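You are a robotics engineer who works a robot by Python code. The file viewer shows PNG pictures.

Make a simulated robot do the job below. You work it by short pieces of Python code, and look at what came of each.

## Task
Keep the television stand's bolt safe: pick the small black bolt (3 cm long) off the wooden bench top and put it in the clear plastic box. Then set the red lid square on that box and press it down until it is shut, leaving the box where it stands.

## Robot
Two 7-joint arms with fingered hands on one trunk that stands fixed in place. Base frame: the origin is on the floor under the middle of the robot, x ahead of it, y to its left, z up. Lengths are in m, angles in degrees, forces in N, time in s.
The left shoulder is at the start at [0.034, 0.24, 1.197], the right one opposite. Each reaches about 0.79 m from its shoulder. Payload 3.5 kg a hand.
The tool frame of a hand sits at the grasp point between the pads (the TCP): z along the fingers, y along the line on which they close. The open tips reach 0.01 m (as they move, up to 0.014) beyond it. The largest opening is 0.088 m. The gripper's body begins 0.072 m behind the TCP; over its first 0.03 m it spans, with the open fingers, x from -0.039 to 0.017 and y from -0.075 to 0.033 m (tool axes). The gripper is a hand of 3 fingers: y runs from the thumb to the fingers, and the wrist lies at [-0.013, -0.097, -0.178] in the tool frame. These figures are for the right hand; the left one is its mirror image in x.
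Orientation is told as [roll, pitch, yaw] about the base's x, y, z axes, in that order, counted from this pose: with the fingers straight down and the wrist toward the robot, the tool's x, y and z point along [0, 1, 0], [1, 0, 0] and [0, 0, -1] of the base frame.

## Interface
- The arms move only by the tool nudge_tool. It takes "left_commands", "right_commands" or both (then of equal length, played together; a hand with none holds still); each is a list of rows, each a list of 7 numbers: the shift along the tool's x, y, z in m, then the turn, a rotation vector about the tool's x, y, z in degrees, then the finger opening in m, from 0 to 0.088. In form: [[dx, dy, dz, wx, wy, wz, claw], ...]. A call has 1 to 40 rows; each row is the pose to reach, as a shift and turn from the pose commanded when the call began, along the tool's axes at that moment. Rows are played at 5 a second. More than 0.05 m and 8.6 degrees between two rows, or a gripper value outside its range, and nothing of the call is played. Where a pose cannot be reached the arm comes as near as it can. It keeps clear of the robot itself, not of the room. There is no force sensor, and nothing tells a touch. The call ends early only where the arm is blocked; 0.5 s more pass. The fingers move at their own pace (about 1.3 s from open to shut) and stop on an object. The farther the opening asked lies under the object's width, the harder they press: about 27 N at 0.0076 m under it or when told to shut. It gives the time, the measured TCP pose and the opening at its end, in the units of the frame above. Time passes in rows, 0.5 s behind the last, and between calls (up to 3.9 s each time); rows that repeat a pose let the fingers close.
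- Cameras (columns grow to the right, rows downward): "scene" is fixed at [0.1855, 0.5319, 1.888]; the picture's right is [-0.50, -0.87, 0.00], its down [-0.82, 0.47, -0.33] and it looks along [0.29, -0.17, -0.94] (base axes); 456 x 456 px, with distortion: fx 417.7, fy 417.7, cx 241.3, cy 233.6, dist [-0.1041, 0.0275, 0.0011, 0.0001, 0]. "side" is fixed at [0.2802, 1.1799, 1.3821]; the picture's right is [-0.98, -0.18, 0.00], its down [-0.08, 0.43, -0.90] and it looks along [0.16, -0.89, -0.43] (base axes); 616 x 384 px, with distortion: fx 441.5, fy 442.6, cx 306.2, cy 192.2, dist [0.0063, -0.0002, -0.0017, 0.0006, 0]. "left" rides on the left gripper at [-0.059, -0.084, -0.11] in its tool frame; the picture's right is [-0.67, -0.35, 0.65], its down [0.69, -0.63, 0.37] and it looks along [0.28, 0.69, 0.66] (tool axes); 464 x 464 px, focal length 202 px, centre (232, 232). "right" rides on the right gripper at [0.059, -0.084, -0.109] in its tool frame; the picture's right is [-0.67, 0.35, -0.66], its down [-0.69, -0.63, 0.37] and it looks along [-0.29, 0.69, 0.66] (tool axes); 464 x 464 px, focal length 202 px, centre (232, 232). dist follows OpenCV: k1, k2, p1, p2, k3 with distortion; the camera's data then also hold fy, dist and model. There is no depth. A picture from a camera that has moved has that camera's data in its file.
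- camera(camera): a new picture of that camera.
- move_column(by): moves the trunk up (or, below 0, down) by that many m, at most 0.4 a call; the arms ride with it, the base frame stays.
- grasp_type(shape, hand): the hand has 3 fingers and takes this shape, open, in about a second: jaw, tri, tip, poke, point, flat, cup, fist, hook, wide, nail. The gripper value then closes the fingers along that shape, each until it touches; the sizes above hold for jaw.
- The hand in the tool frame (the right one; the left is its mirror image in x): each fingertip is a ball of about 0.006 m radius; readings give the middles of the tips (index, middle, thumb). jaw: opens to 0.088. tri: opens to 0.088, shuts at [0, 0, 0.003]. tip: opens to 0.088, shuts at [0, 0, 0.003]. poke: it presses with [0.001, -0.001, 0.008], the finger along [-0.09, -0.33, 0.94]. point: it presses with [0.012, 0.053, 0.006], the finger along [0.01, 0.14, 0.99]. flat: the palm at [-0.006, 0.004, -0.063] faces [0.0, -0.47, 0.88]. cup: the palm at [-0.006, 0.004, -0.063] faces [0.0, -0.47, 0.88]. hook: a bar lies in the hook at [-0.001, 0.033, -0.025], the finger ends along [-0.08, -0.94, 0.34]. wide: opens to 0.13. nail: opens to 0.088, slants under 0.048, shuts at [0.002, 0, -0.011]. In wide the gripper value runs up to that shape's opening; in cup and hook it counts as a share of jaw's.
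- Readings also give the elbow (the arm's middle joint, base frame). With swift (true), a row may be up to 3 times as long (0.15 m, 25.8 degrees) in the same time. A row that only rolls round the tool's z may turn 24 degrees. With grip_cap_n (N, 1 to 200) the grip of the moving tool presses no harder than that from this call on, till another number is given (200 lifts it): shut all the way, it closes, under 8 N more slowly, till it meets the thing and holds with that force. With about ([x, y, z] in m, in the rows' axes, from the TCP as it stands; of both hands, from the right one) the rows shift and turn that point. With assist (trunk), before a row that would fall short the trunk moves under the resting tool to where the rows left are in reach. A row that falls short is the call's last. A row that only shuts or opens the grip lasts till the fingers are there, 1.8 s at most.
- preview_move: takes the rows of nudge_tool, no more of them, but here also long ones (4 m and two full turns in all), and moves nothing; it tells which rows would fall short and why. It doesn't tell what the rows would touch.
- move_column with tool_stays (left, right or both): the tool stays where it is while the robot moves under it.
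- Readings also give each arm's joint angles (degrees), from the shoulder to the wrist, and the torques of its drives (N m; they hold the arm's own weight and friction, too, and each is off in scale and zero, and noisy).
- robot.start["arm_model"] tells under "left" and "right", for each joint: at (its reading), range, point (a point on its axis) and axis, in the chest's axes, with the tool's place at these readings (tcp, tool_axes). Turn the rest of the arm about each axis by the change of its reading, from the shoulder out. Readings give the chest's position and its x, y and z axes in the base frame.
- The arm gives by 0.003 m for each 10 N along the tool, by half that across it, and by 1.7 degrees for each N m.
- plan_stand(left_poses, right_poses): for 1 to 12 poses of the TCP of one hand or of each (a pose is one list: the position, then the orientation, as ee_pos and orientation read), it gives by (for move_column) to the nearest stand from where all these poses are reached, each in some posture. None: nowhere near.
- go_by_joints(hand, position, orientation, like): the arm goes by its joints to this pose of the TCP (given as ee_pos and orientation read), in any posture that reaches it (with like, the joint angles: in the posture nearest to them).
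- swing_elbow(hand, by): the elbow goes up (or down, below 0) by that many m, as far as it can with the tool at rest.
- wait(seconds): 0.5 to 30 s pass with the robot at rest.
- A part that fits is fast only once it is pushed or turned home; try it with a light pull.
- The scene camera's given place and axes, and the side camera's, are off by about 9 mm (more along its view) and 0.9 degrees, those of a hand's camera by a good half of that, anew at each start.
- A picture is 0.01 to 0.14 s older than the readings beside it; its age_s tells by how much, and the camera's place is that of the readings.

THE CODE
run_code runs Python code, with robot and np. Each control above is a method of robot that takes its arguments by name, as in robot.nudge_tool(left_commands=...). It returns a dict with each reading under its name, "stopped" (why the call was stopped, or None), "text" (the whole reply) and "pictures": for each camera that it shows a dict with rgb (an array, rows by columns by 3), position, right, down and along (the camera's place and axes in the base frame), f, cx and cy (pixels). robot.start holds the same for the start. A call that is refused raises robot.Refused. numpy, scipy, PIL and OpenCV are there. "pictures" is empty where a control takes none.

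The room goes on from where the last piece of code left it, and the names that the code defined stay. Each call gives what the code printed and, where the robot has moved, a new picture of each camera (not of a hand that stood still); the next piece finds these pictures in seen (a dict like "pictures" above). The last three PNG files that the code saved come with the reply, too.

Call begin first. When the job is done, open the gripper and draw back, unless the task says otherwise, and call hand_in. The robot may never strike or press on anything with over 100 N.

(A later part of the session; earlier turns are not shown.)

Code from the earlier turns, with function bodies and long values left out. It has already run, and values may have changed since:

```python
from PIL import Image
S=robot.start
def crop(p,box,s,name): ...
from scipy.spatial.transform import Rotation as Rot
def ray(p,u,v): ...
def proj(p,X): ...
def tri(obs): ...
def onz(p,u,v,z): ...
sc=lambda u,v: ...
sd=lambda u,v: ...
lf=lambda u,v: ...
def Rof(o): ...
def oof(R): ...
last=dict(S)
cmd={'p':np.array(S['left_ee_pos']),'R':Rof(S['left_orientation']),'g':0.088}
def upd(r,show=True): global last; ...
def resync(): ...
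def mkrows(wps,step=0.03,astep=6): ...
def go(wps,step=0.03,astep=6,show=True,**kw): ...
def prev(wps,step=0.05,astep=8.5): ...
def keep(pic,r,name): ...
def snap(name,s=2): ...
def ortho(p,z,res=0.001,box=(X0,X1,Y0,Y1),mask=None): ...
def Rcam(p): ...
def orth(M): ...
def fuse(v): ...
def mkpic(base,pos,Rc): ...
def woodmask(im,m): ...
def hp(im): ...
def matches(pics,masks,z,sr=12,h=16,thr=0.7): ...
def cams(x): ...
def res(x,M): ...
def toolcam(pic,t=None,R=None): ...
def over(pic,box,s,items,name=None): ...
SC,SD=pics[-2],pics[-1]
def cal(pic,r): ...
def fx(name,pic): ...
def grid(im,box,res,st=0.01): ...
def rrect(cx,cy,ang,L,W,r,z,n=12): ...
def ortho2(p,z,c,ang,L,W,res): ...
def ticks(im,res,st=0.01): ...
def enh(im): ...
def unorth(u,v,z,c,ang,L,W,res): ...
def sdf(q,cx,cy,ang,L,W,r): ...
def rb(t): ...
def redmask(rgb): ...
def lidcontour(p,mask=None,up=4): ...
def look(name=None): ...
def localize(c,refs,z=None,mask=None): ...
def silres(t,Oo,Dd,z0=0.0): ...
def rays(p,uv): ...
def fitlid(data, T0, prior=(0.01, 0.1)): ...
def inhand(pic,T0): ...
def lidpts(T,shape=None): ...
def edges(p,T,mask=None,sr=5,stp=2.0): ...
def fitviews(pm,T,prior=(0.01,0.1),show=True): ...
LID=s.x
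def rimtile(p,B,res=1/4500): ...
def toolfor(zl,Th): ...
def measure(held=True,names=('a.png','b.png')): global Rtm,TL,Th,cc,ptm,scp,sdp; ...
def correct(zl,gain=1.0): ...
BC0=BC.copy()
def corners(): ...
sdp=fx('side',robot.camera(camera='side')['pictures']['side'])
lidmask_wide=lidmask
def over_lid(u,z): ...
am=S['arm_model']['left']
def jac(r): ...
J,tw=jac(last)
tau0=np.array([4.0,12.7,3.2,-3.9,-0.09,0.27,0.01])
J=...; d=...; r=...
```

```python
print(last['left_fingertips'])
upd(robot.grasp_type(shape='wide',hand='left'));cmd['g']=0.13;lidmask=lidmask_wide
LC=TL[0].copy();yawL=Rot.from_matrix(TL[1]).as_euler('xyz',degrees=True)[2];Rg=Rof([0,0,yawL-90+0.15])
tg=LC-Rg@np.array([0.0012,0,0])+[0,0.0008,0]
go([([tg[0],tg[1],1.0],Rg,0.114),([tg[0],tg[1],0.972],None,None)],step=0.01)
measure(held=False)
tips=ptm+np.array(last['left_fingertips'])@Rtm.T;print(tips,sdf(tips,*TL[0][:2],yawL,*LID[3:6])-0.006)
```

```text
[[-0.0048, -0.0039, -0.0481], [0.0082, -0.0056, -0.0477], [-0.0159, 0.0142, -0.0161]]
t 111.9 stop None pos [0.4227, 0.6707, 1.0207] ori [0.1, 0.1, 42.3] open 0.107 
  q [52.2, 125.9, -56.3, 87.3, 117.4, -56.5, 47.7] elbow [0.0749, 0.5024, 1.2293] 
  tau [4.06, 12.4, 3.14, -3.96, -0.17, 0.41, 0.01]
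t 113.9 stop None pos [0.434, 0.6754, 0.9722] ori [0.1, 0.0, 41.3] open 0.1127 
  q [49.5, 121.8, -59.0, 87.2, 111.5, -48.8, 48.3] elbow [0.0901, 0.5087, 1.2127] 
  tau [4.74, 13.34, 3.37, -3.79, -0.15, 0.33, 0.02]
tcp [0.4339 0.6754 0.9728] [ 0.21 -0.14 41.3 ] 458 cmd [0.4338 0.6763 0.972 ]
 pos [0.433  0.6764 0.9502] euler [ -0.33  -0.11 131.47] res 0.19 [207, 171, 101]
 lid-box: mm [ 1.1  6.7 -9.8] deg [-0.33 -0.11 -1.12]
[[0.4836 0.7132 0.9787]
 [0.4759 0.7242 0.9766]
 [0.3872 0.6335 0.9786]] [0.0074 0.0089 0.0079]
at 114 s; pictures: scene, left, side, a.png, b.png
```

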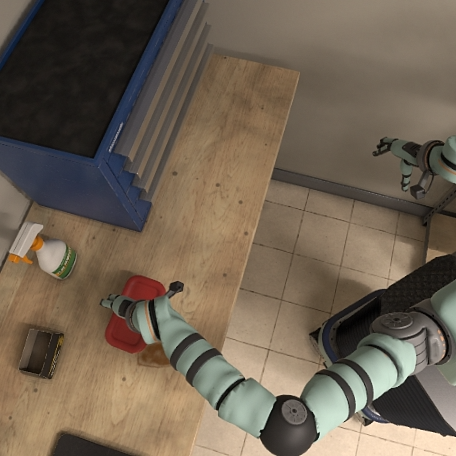

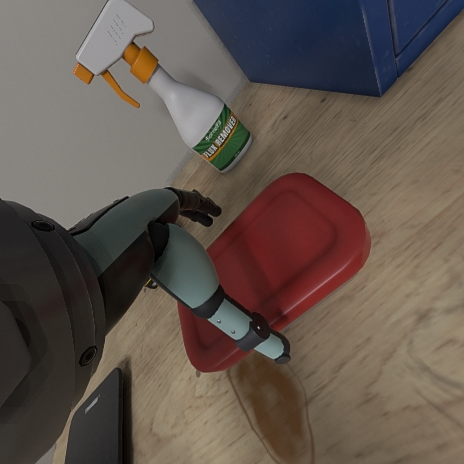

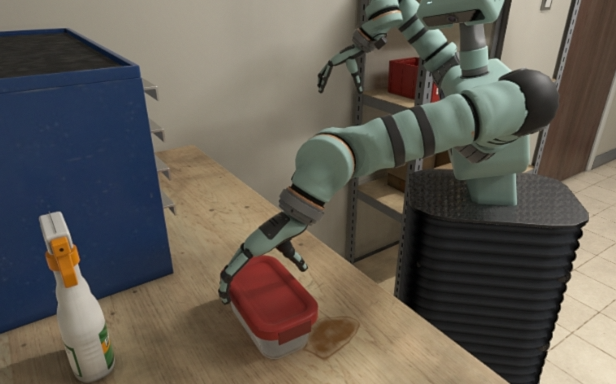

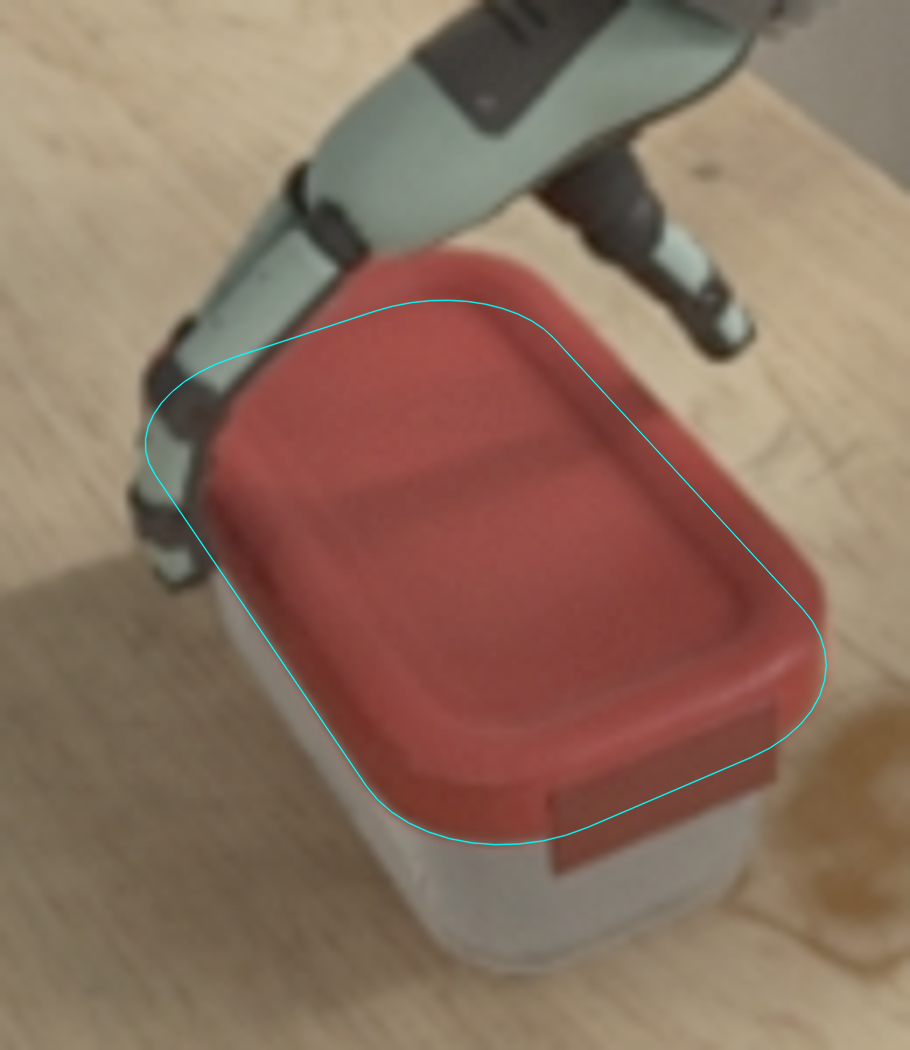

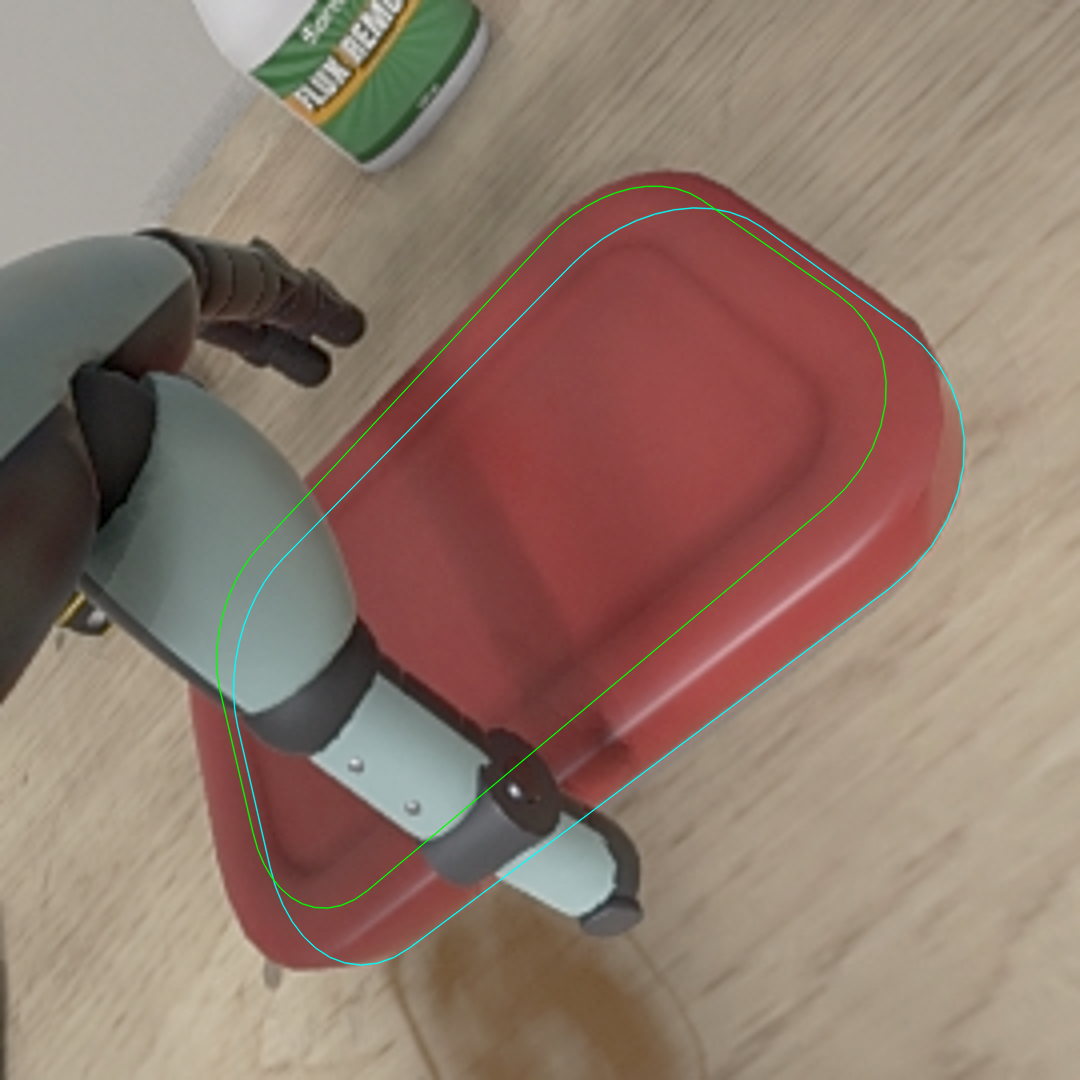

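```python
go([([tg[0],tg[1],0.9563],None,None)],step=0.005)
go([(None,None,0.104),(None,None,0.099),(None,None,0.085),(None,None,0.085),(None,None,0.085)],grip_cap_n=15);print(last['left_fingertips'])
measure(held=False);corners();s0=sdp;Th=(Rtm.T@(TL[0]-ptm),Rtm.T@TL[1]);print(Th[0])
go([([tg[0],tg[1],0.9635],None,None)]*2,step=0.002)
measure();corners()
a=np.concatenate([over(p,(235,315,325,365),10,[]) for p in (s0,sdp)],0);Image.fromarray(ticks(a,0.01/50)).save('c.png')
```

```text
t 115.2 stop None pos [0.4322, 0.6748, 0.9566] ori [0.1, 0.0, 41.3] open 0.1127 
  q [48.4, 121.2, -60.2, 87.9, 109.5, -46.0, 49.1] elbow [0.0932, 0.5103, 1.2112] 
  tau [4.19, 13.65, 3.38, -4.02, -0.09, 0.31, 0.0]
t 117.2 stop None pos [0.4326, 0.6754, 0.9579] ori [0.1, -0.1, 41.3] open 0.0991 
  q [48.4, 121.2, -60.2, 87.9, 109.5, -46.0, 49.2] elbow [0.0932, 0.5103, 1.2112] 
  tau [3.72, 12.59, 2.83, -3.21, -0.04, 0.32, -0.01]
[[-0.0049, 0.0537, -0.0007], [0.0091, 0.0539, 0.0003], [0.0001, -0.0514, 0.0007]]
tcp [0.4332 0.675  0.9587] [ 0.19 -0.25 41.33] 418 cmd [0.4338 0.6763 0.9563]
 pos [0.4336 0.6767 0.95  ] euler [ -0.35  -0.21 131.54] res 0.19 [200, 135, 113]
 lid-box: mm [  0.9   6.1 -10. ] deg [-0.35 -0.21 -1.06]
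 z +x,-x,+y,-y [0.9503 0.9496 0.9497 0.9502]
[0.001  0.0014 0.0087]
t 119.3 stop None pos [0.4327, 0.6747, 0.9631] ori [0.1, 0.0, 41.3] open 0.099 
  q [48.7, 121.6, -59.7, 87.8, 110.5, -47.0, 48.7] elbow [0.0921, 0.5095, 1.2117] 
  tau [5.06, 13.39, 3.81, -4.64, -0.13, 0.36, 0.05]
tcp [0.4337 0.6756 0.9646] [ 0.18 -0.15 41.32] 428 cmd [0.4338 0.6763 0.9635]
 pos [0.4337 0.6768 0.9552] euler [  0.29   0.25 131.75] res 0.2 [201, 145, 112]
 in hand [0.0009 0.0007 0.0095] [-179.55   -0.42   -0.43]
 lid-box: mm [ 0.9  6.  -4.8] deg [ 0.29  0.25 -0.84]
 z +x,-x,+y,-y [0.9548 0.9555 0.9554 0.9549]
at 120 s; pictures: scene, left, side, a.png, b.png, c.png
```

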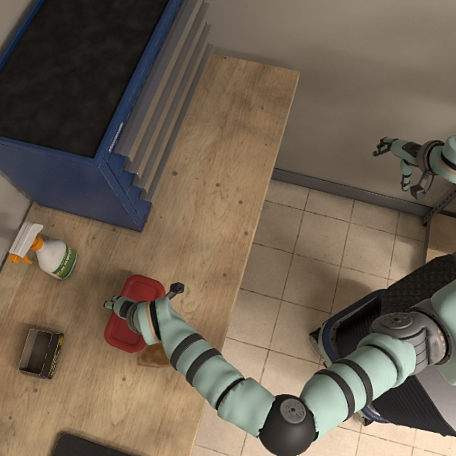

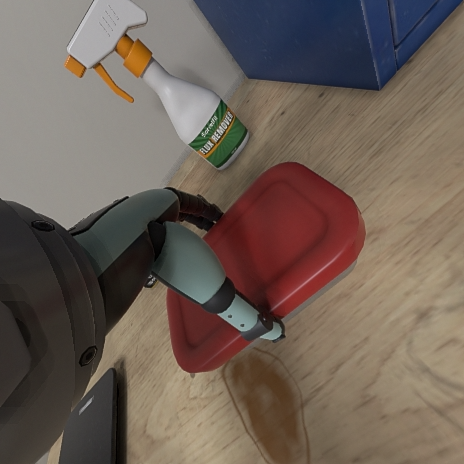

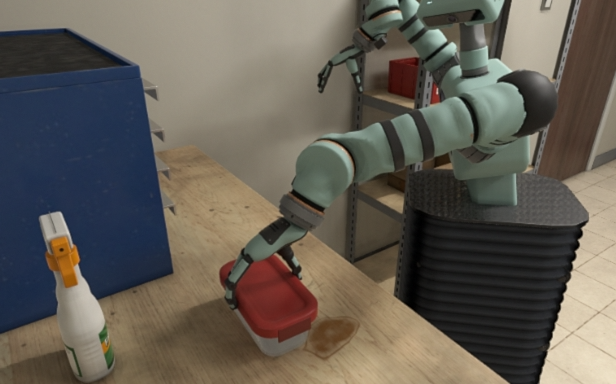

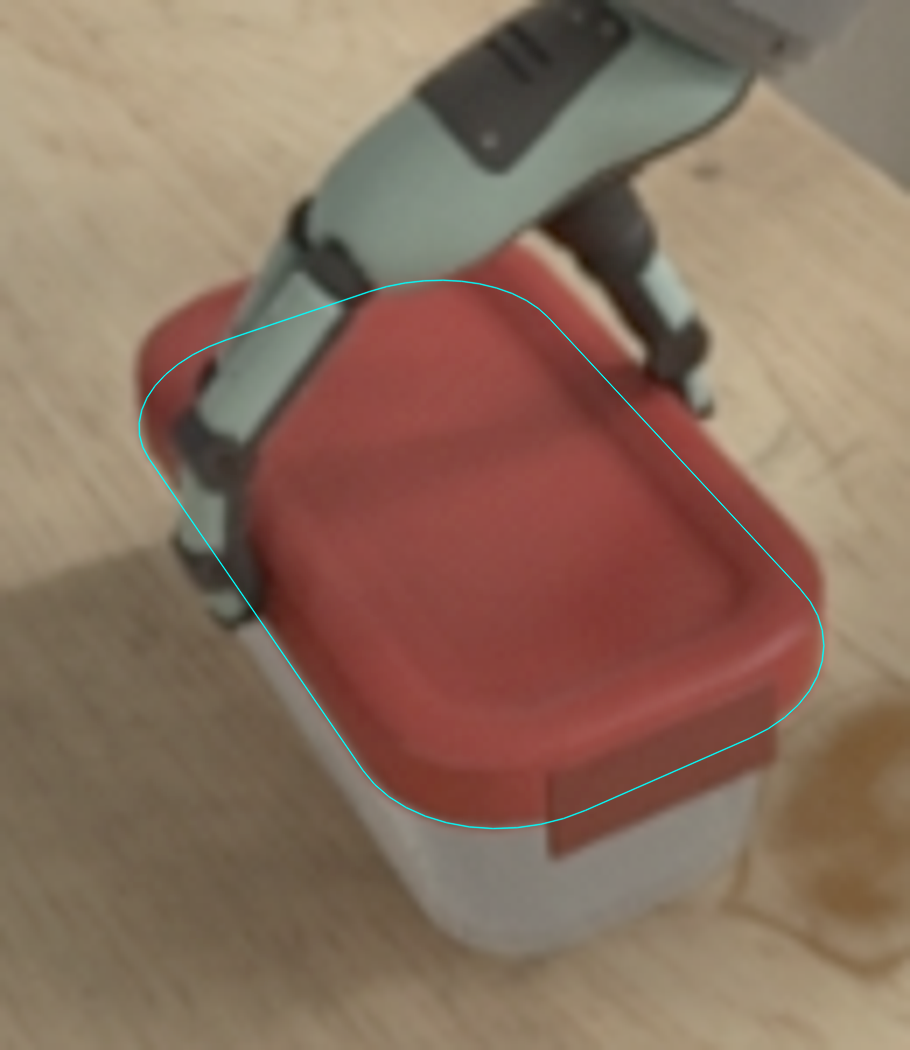

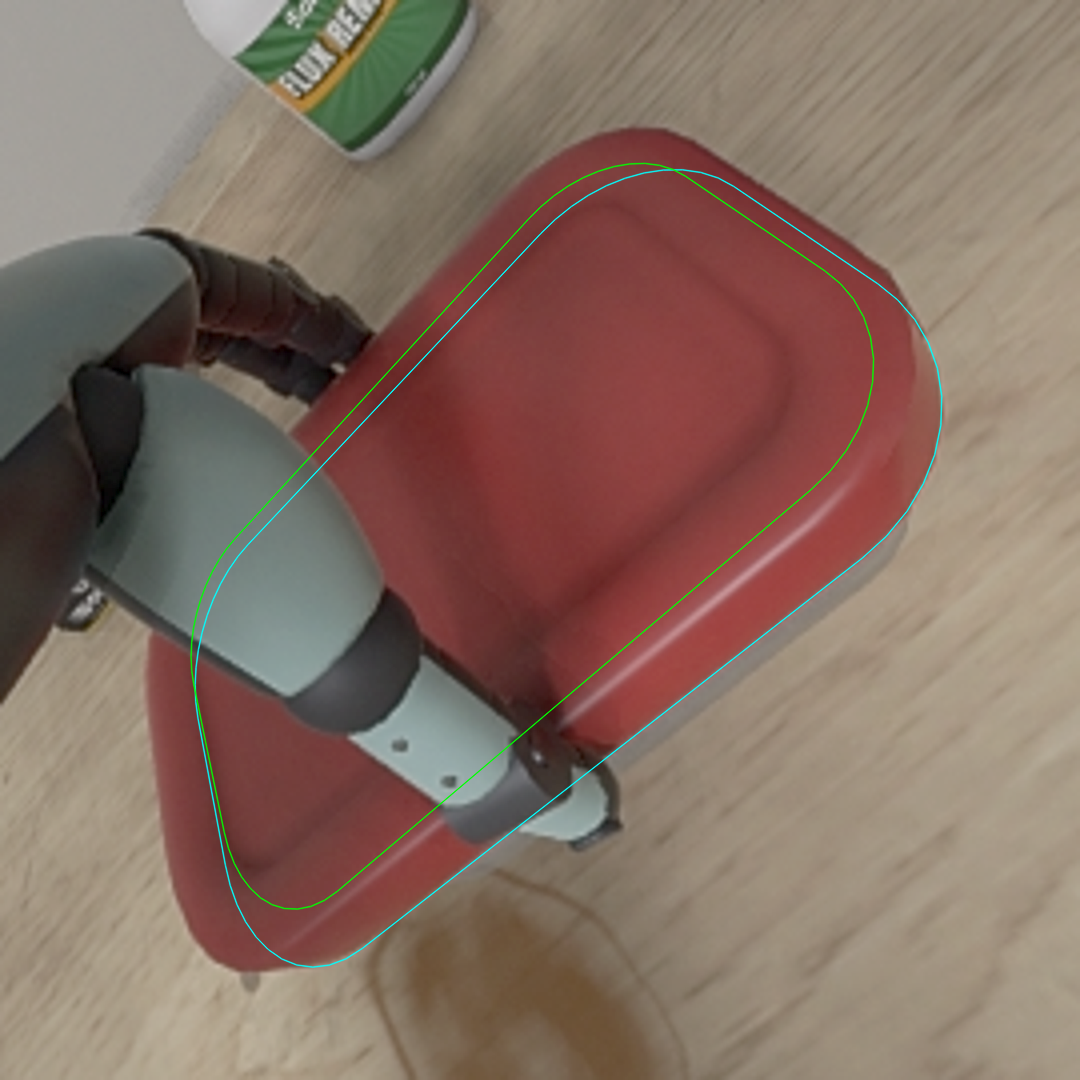

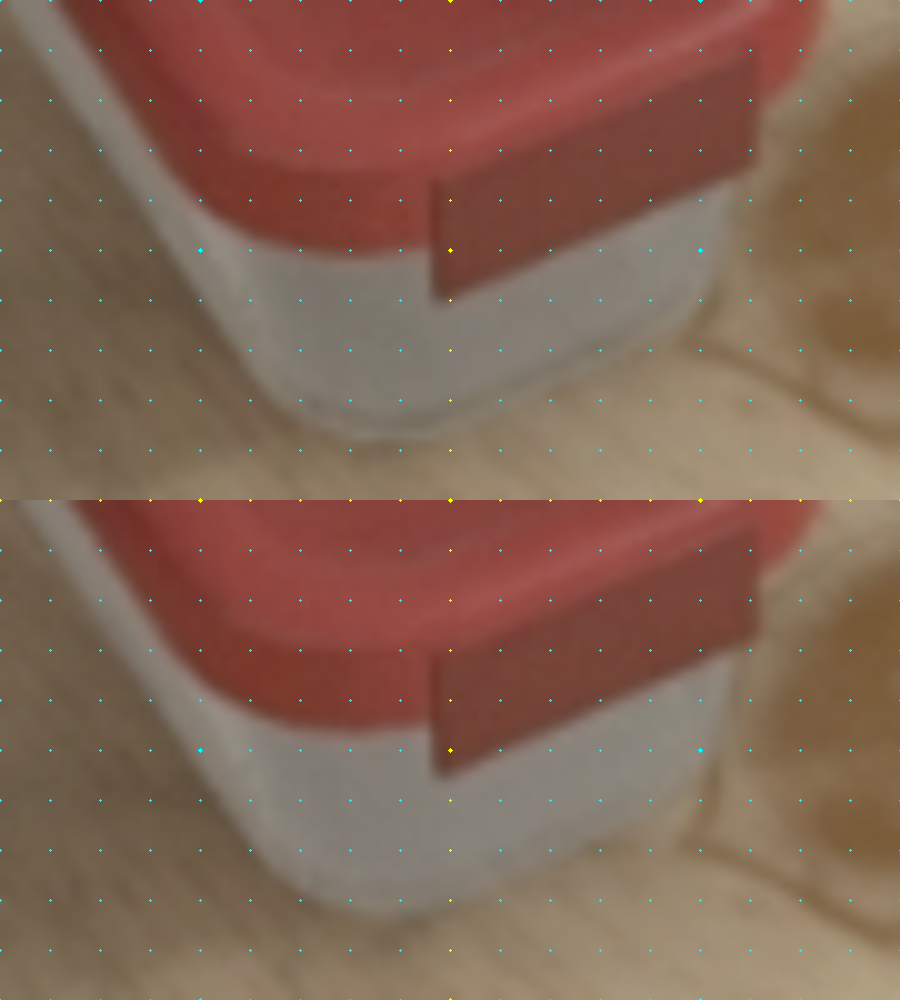

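```python
d=np.r_[BC0-TL[0][:2],0]
go([(cmd['p']+d,Rot.from_euler('z',0.8,degrees=True).as_matrix()@cmd['R'],None)],step=0.003)
go([(np.r_[cmd['p'][:2],0.9568],None,None)]*2,step=0.002)
measure();corners()
```

```text
t 120.4 stop None pos [0.4393, 0.677, 0.9659] ori [0.2, 0.0, 41.8] open 0.0974 
  q [48.9, 120.1, -58.5, 85.9, 110.4, -49.0, 49.3] elbow [0.0917, 0.5123, 1.208] 
  tau [4.79, 13.67, 3.51, -4.07, -0.27, 0.44, 0.08]
t 121.5 stop None pos [0.4391, 0.678, 0.9595] ori [0.0, 0.0, 42.2] open 0.0973 
  q [48.4, 119.8, -58.7, 86.2, 109.4, -48.4, 50.4] elbow [0.1002, 0.5121, 1.2105] 
  tau [4.36, 13.65, 3.22, -3.84, -0.14, 0.38, 0.03]
tcp [0.4387 0.6779 0.9599] [ 0.14  0.03 42.33] 415 cmd [0.4389 0.6797 0.9568]
 pos [0.4385 0.6792 0.9502] euler [  0.22  -0.21 132.6 ] res 0.2 [204, 147, 111]
 in hand [0.0011 0.0007 0.0097] [-179.81    0.07   -0.27]
 lid-box: mm [-0.6  0.9 -9.8] deg [ 0.22 -0.21  0.  ]
 z +x,-x,+y,-y [0.9505 0.9499 0.9504 0.9501]
at 122 s; pictures: scene, left, side, a.png, b.png
```

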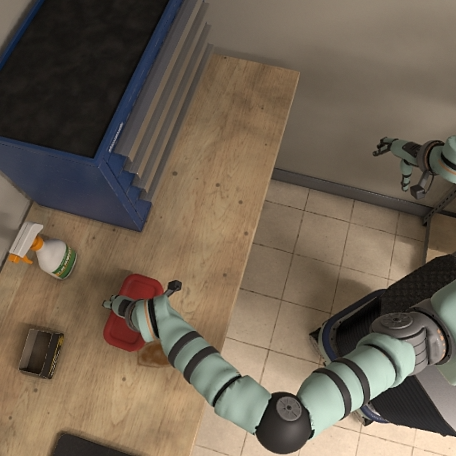

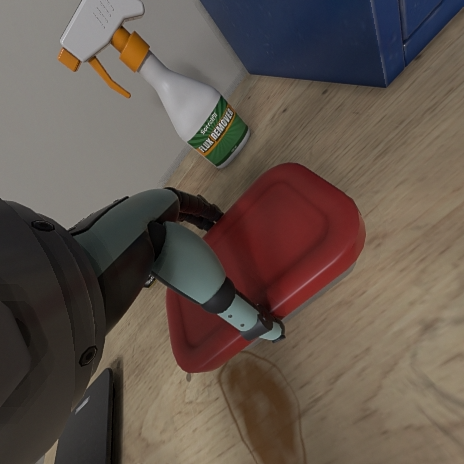

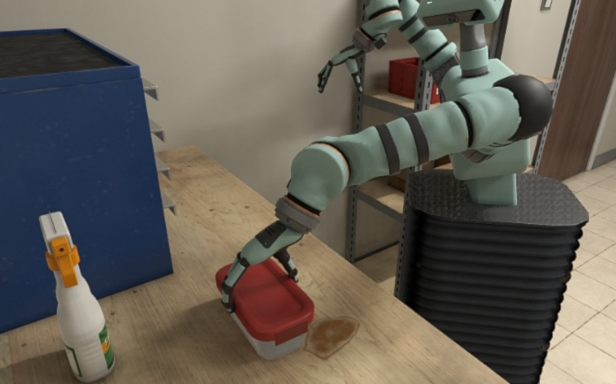

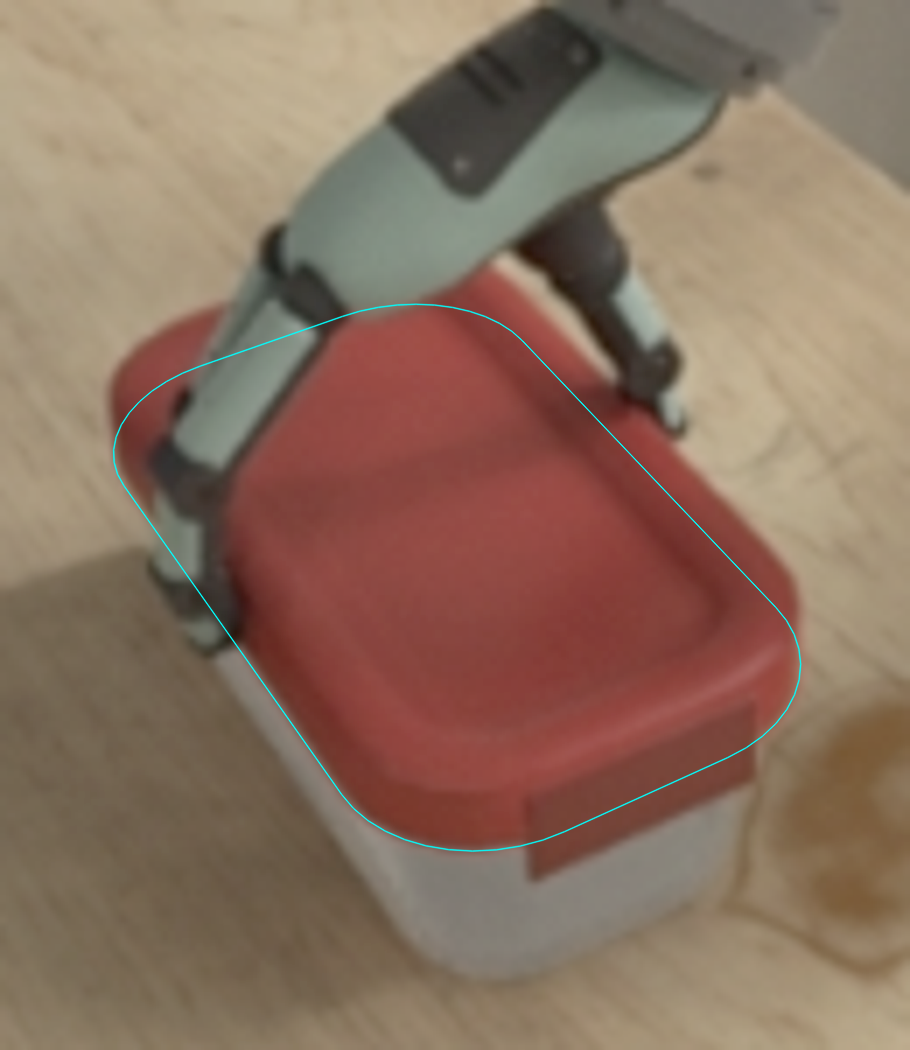

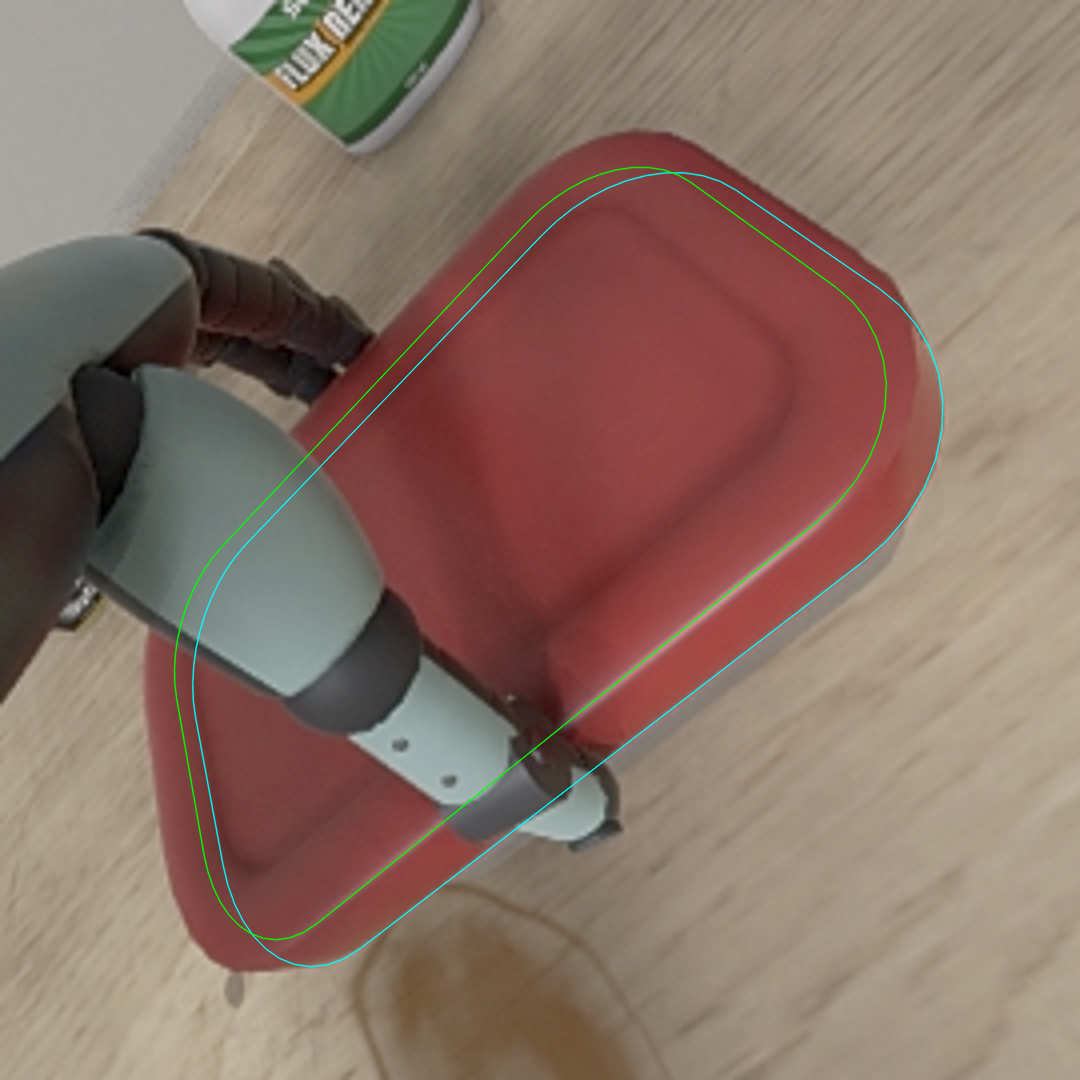

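```python
go([(cmd['p']-[0,0,0.0006],None,None),(None,None,0.1),(None,None,0.116),(None,None,0.116)])
go([(np.r_[cmd['p'][:2],1.02],None,None)],step=0.012)
measure(held=False);corners()
go([([0.33,0.61,1.02],[0,0,55],None),([0.30,0.585,0.965],[0,0,55],None)],step=0.02)
cz,r=look();uv=proj(cz,[[0.438,0.68,0.93]])[0];print(uv)
over(cz,(int(uv[0])-80,int(uv[1])-80,int(uv[0])+80,int(uv[1])+80),6,[],'c.png');
```

```text
t 123.2 stop None pos [0.4385, 0.6788, 0.9593] ori [0.0, 0.1, 42.2] open 0.116 
  q [48.4, 119.6, -58.7, 86.0, 109.2, -48.4, 50.4] elbow [0.0952, 0.5134, 1.2089] 
  tau [4.98, 13.6, 3.31, -3.73, -0.09, 0.32, 0.03]
t 124.9 stop None pos [0.4374, 0.6775, 1.0224] ori [0.0, 0.1, 42.2] open 0.1154 
  q [51.5, 121.9, -52.4, 82.7, 116.5, -60.3, 48.2] elbow [0.0904, 0.5081, 1.219] 
  tau [4.76, 12.04, 3.43, -3.61, -0.16, 0.36, 0.01]
tcp [0.4379 0.677  1.0231] [ 0.14  0.05 42.3 ] 596 cmd [0.4389 0.6797 1.02  ]
 pos [0.4391 0.6795 0.9502] euler [ -0.18  -0.14 132.6 ] res 0.2 [168, 238, 95]
 lid-box: mm [-0.8  0.2 -9.8] deg [-0.18 -0.14  0.  ]
 z +x,-x,+y,-y [0.9504 0.95   0.95   0.9503]
t 127.5 stop None pos [0.2996, 0.585, 0.9659] ori [0.1, -0.4, 54.7] open 0.1154 
  q [70.6, 147.2, -81.0, 127.7, 90.5, -54.3, 85.6] elbow [-0.032, 0.4555, 1.2505] 
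  tau [0.37, 4.8, 2.92, -3.89, -0.22, 0.1, -0.08]
[241.5237 157.7939]
at 128 s; pictures: scene, left, side, a.png, b.png, c.png
```

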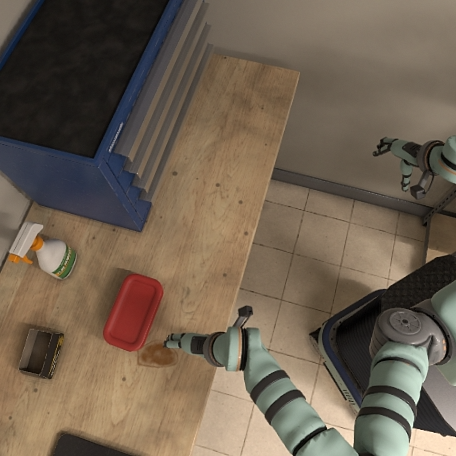

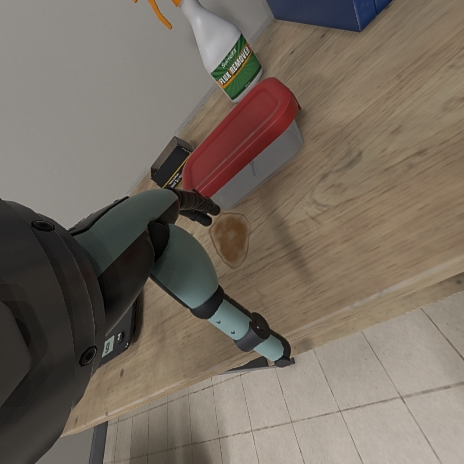

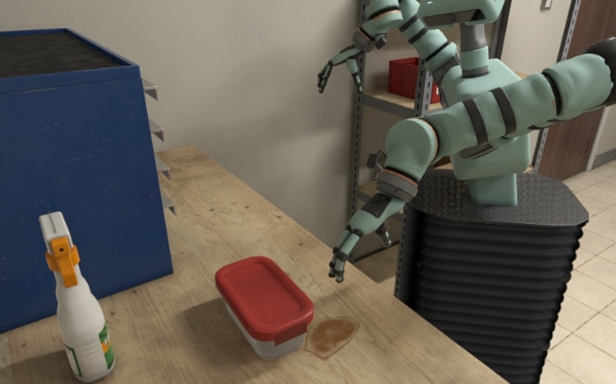

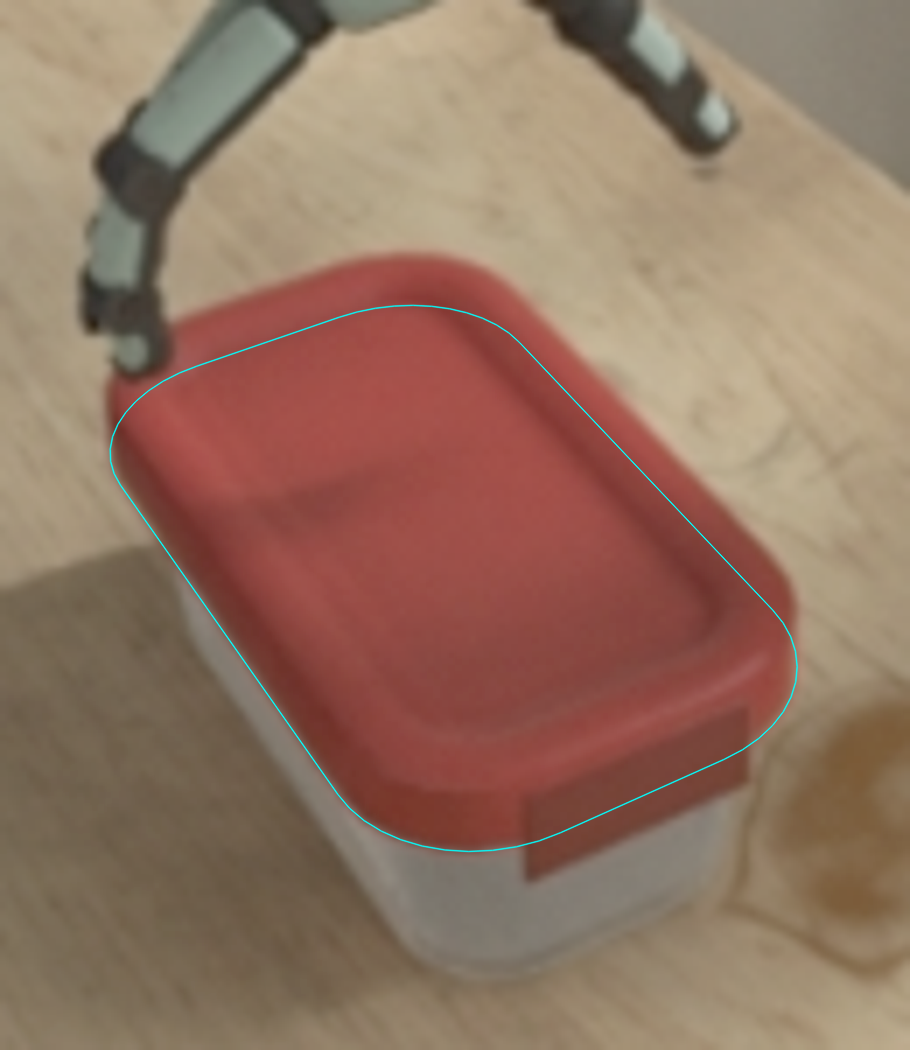

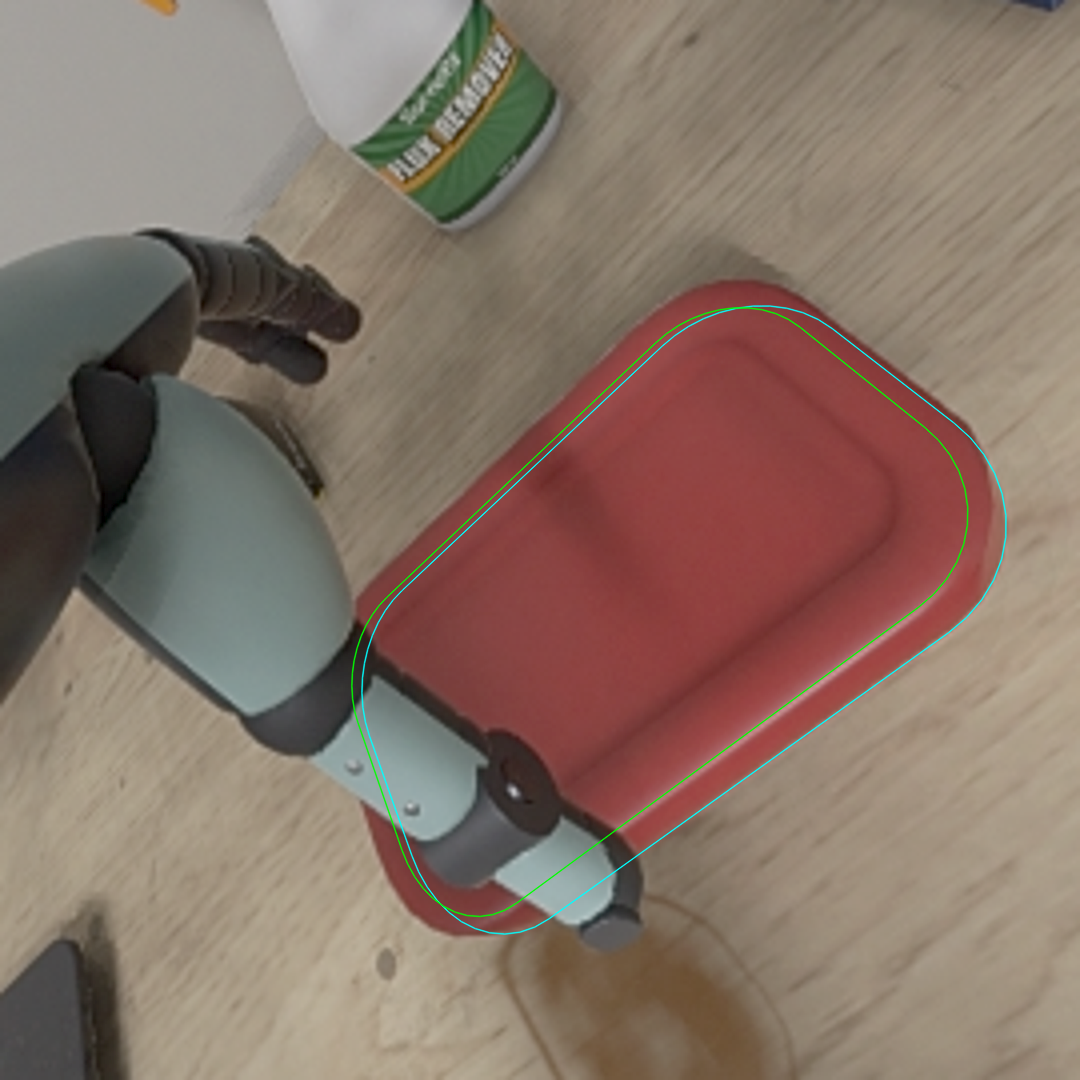

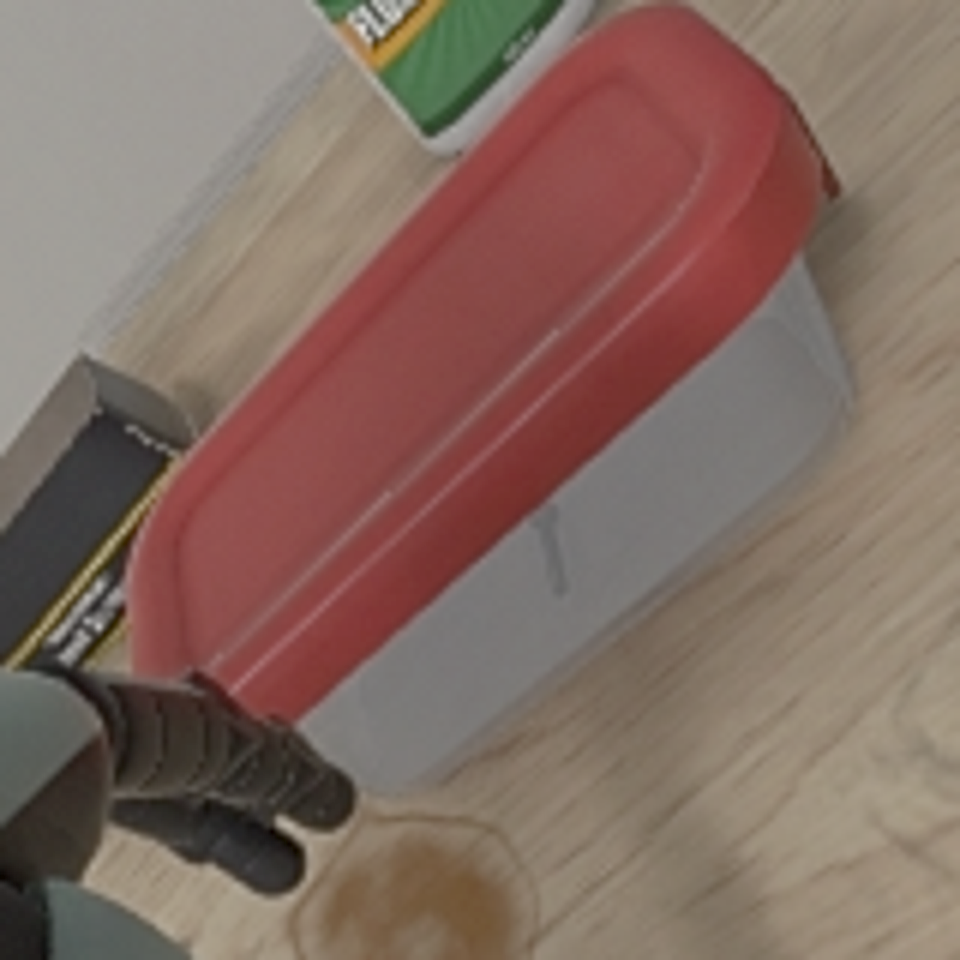

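```python
go([([0.34,0.57,1.03],[0,0,40],None),([0.39,0.48,1.10],[0,0,15],None)],step=0.02)
upd(robot.wait(seconds=2))
sdp=fx('side',robot.camera(camera='side')['pictures']['side']);scp=fx('scene',robot.camera(camera='scene')['pictures']['scene'])
fitviews([(sdp,None),(scp,None)],TL)
Image.fromarray(np.concatenate([SC['rgb'],scp['rgb']],1)).resize((1824,912),Image.BICUBIC).save('a.png')
```

```text
t 130.3 stop None pos [0.3907, 0.48, 1.1006] ori [0.0, 0.0, 14.8] open 0.1154 
  q [79.6, 135.4, -53.3, 116.7, 128.7, -75.3, 48.1] elbow [0.0104, 0.4885, 1.2302] 
  tau [2.38, 5.11, 3.22, -4.16, -0.03, 0.32, -0.02]
t 132.3 stop None pos [0.3905, 0.4801, 1.1009] ori [0.0, 0.0, 14.9] open 0.1154 
  q [79.6, 135.5, -53.3, 116.7, 128.8, -75.3, 48.2] elbow [0.0088, 0.4861, 1.226] 
  tau [2.18, 4.24, 3.15, -4.14, -0.1, 0.38, -0.03]
 pos [0.4391 0.6794 0.9502] euler [ -0.3   -0.17 132.52] res 0.18 [246, 153]
at 132 s; pictures: scene, left, side, a.png
```

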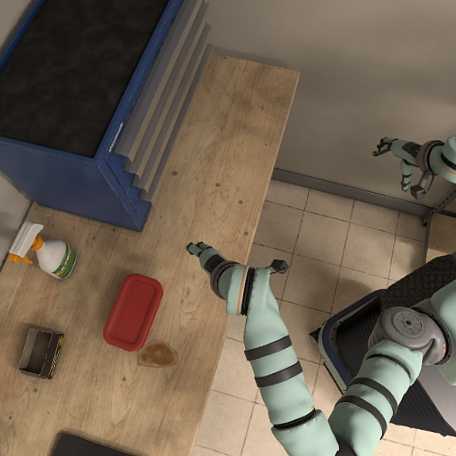

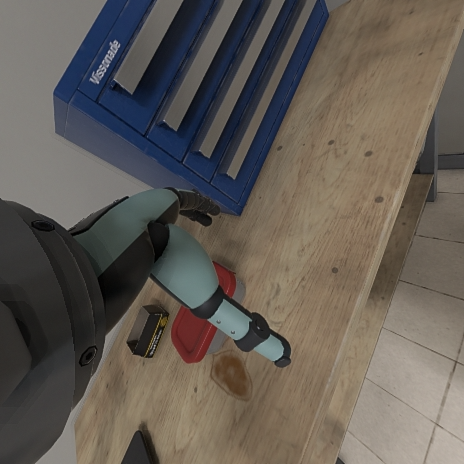

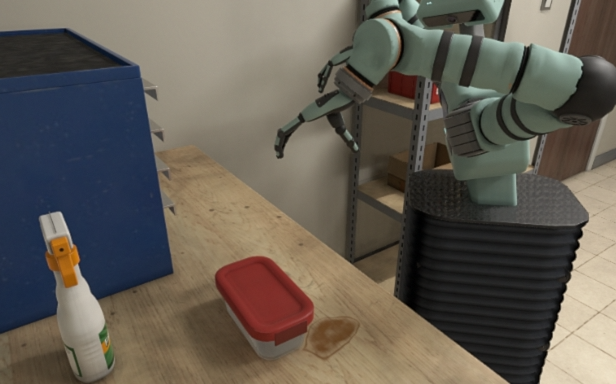

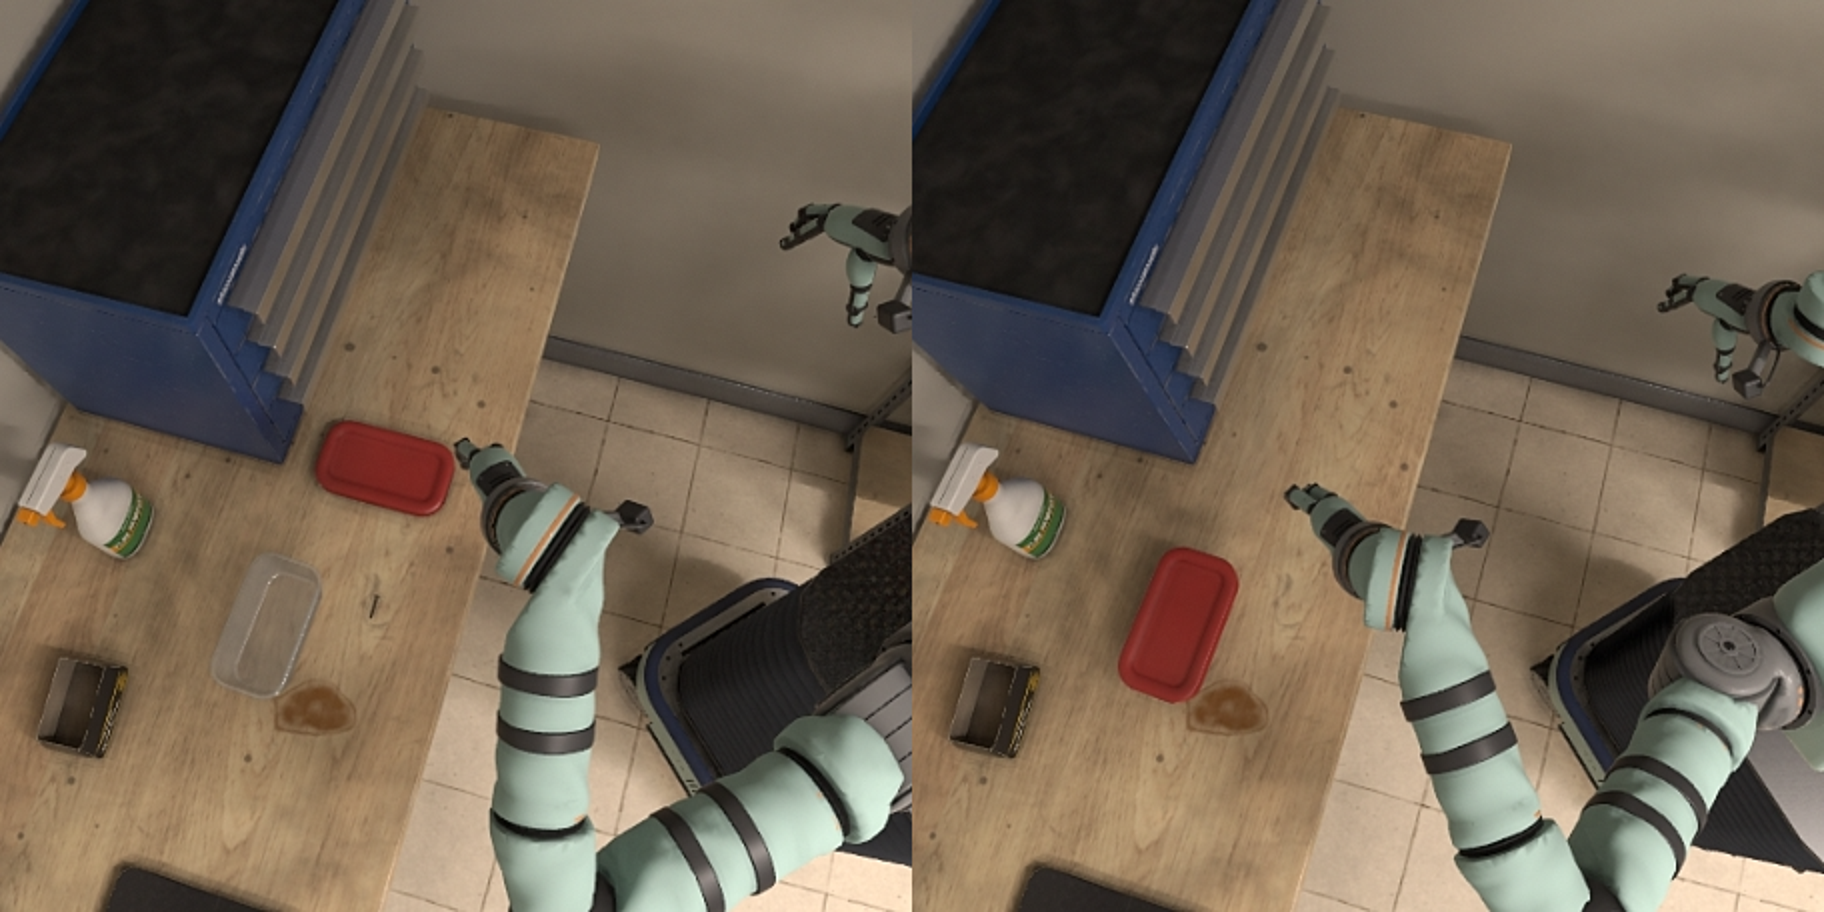

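Request:
hand_in()

```text
Handed in.
```

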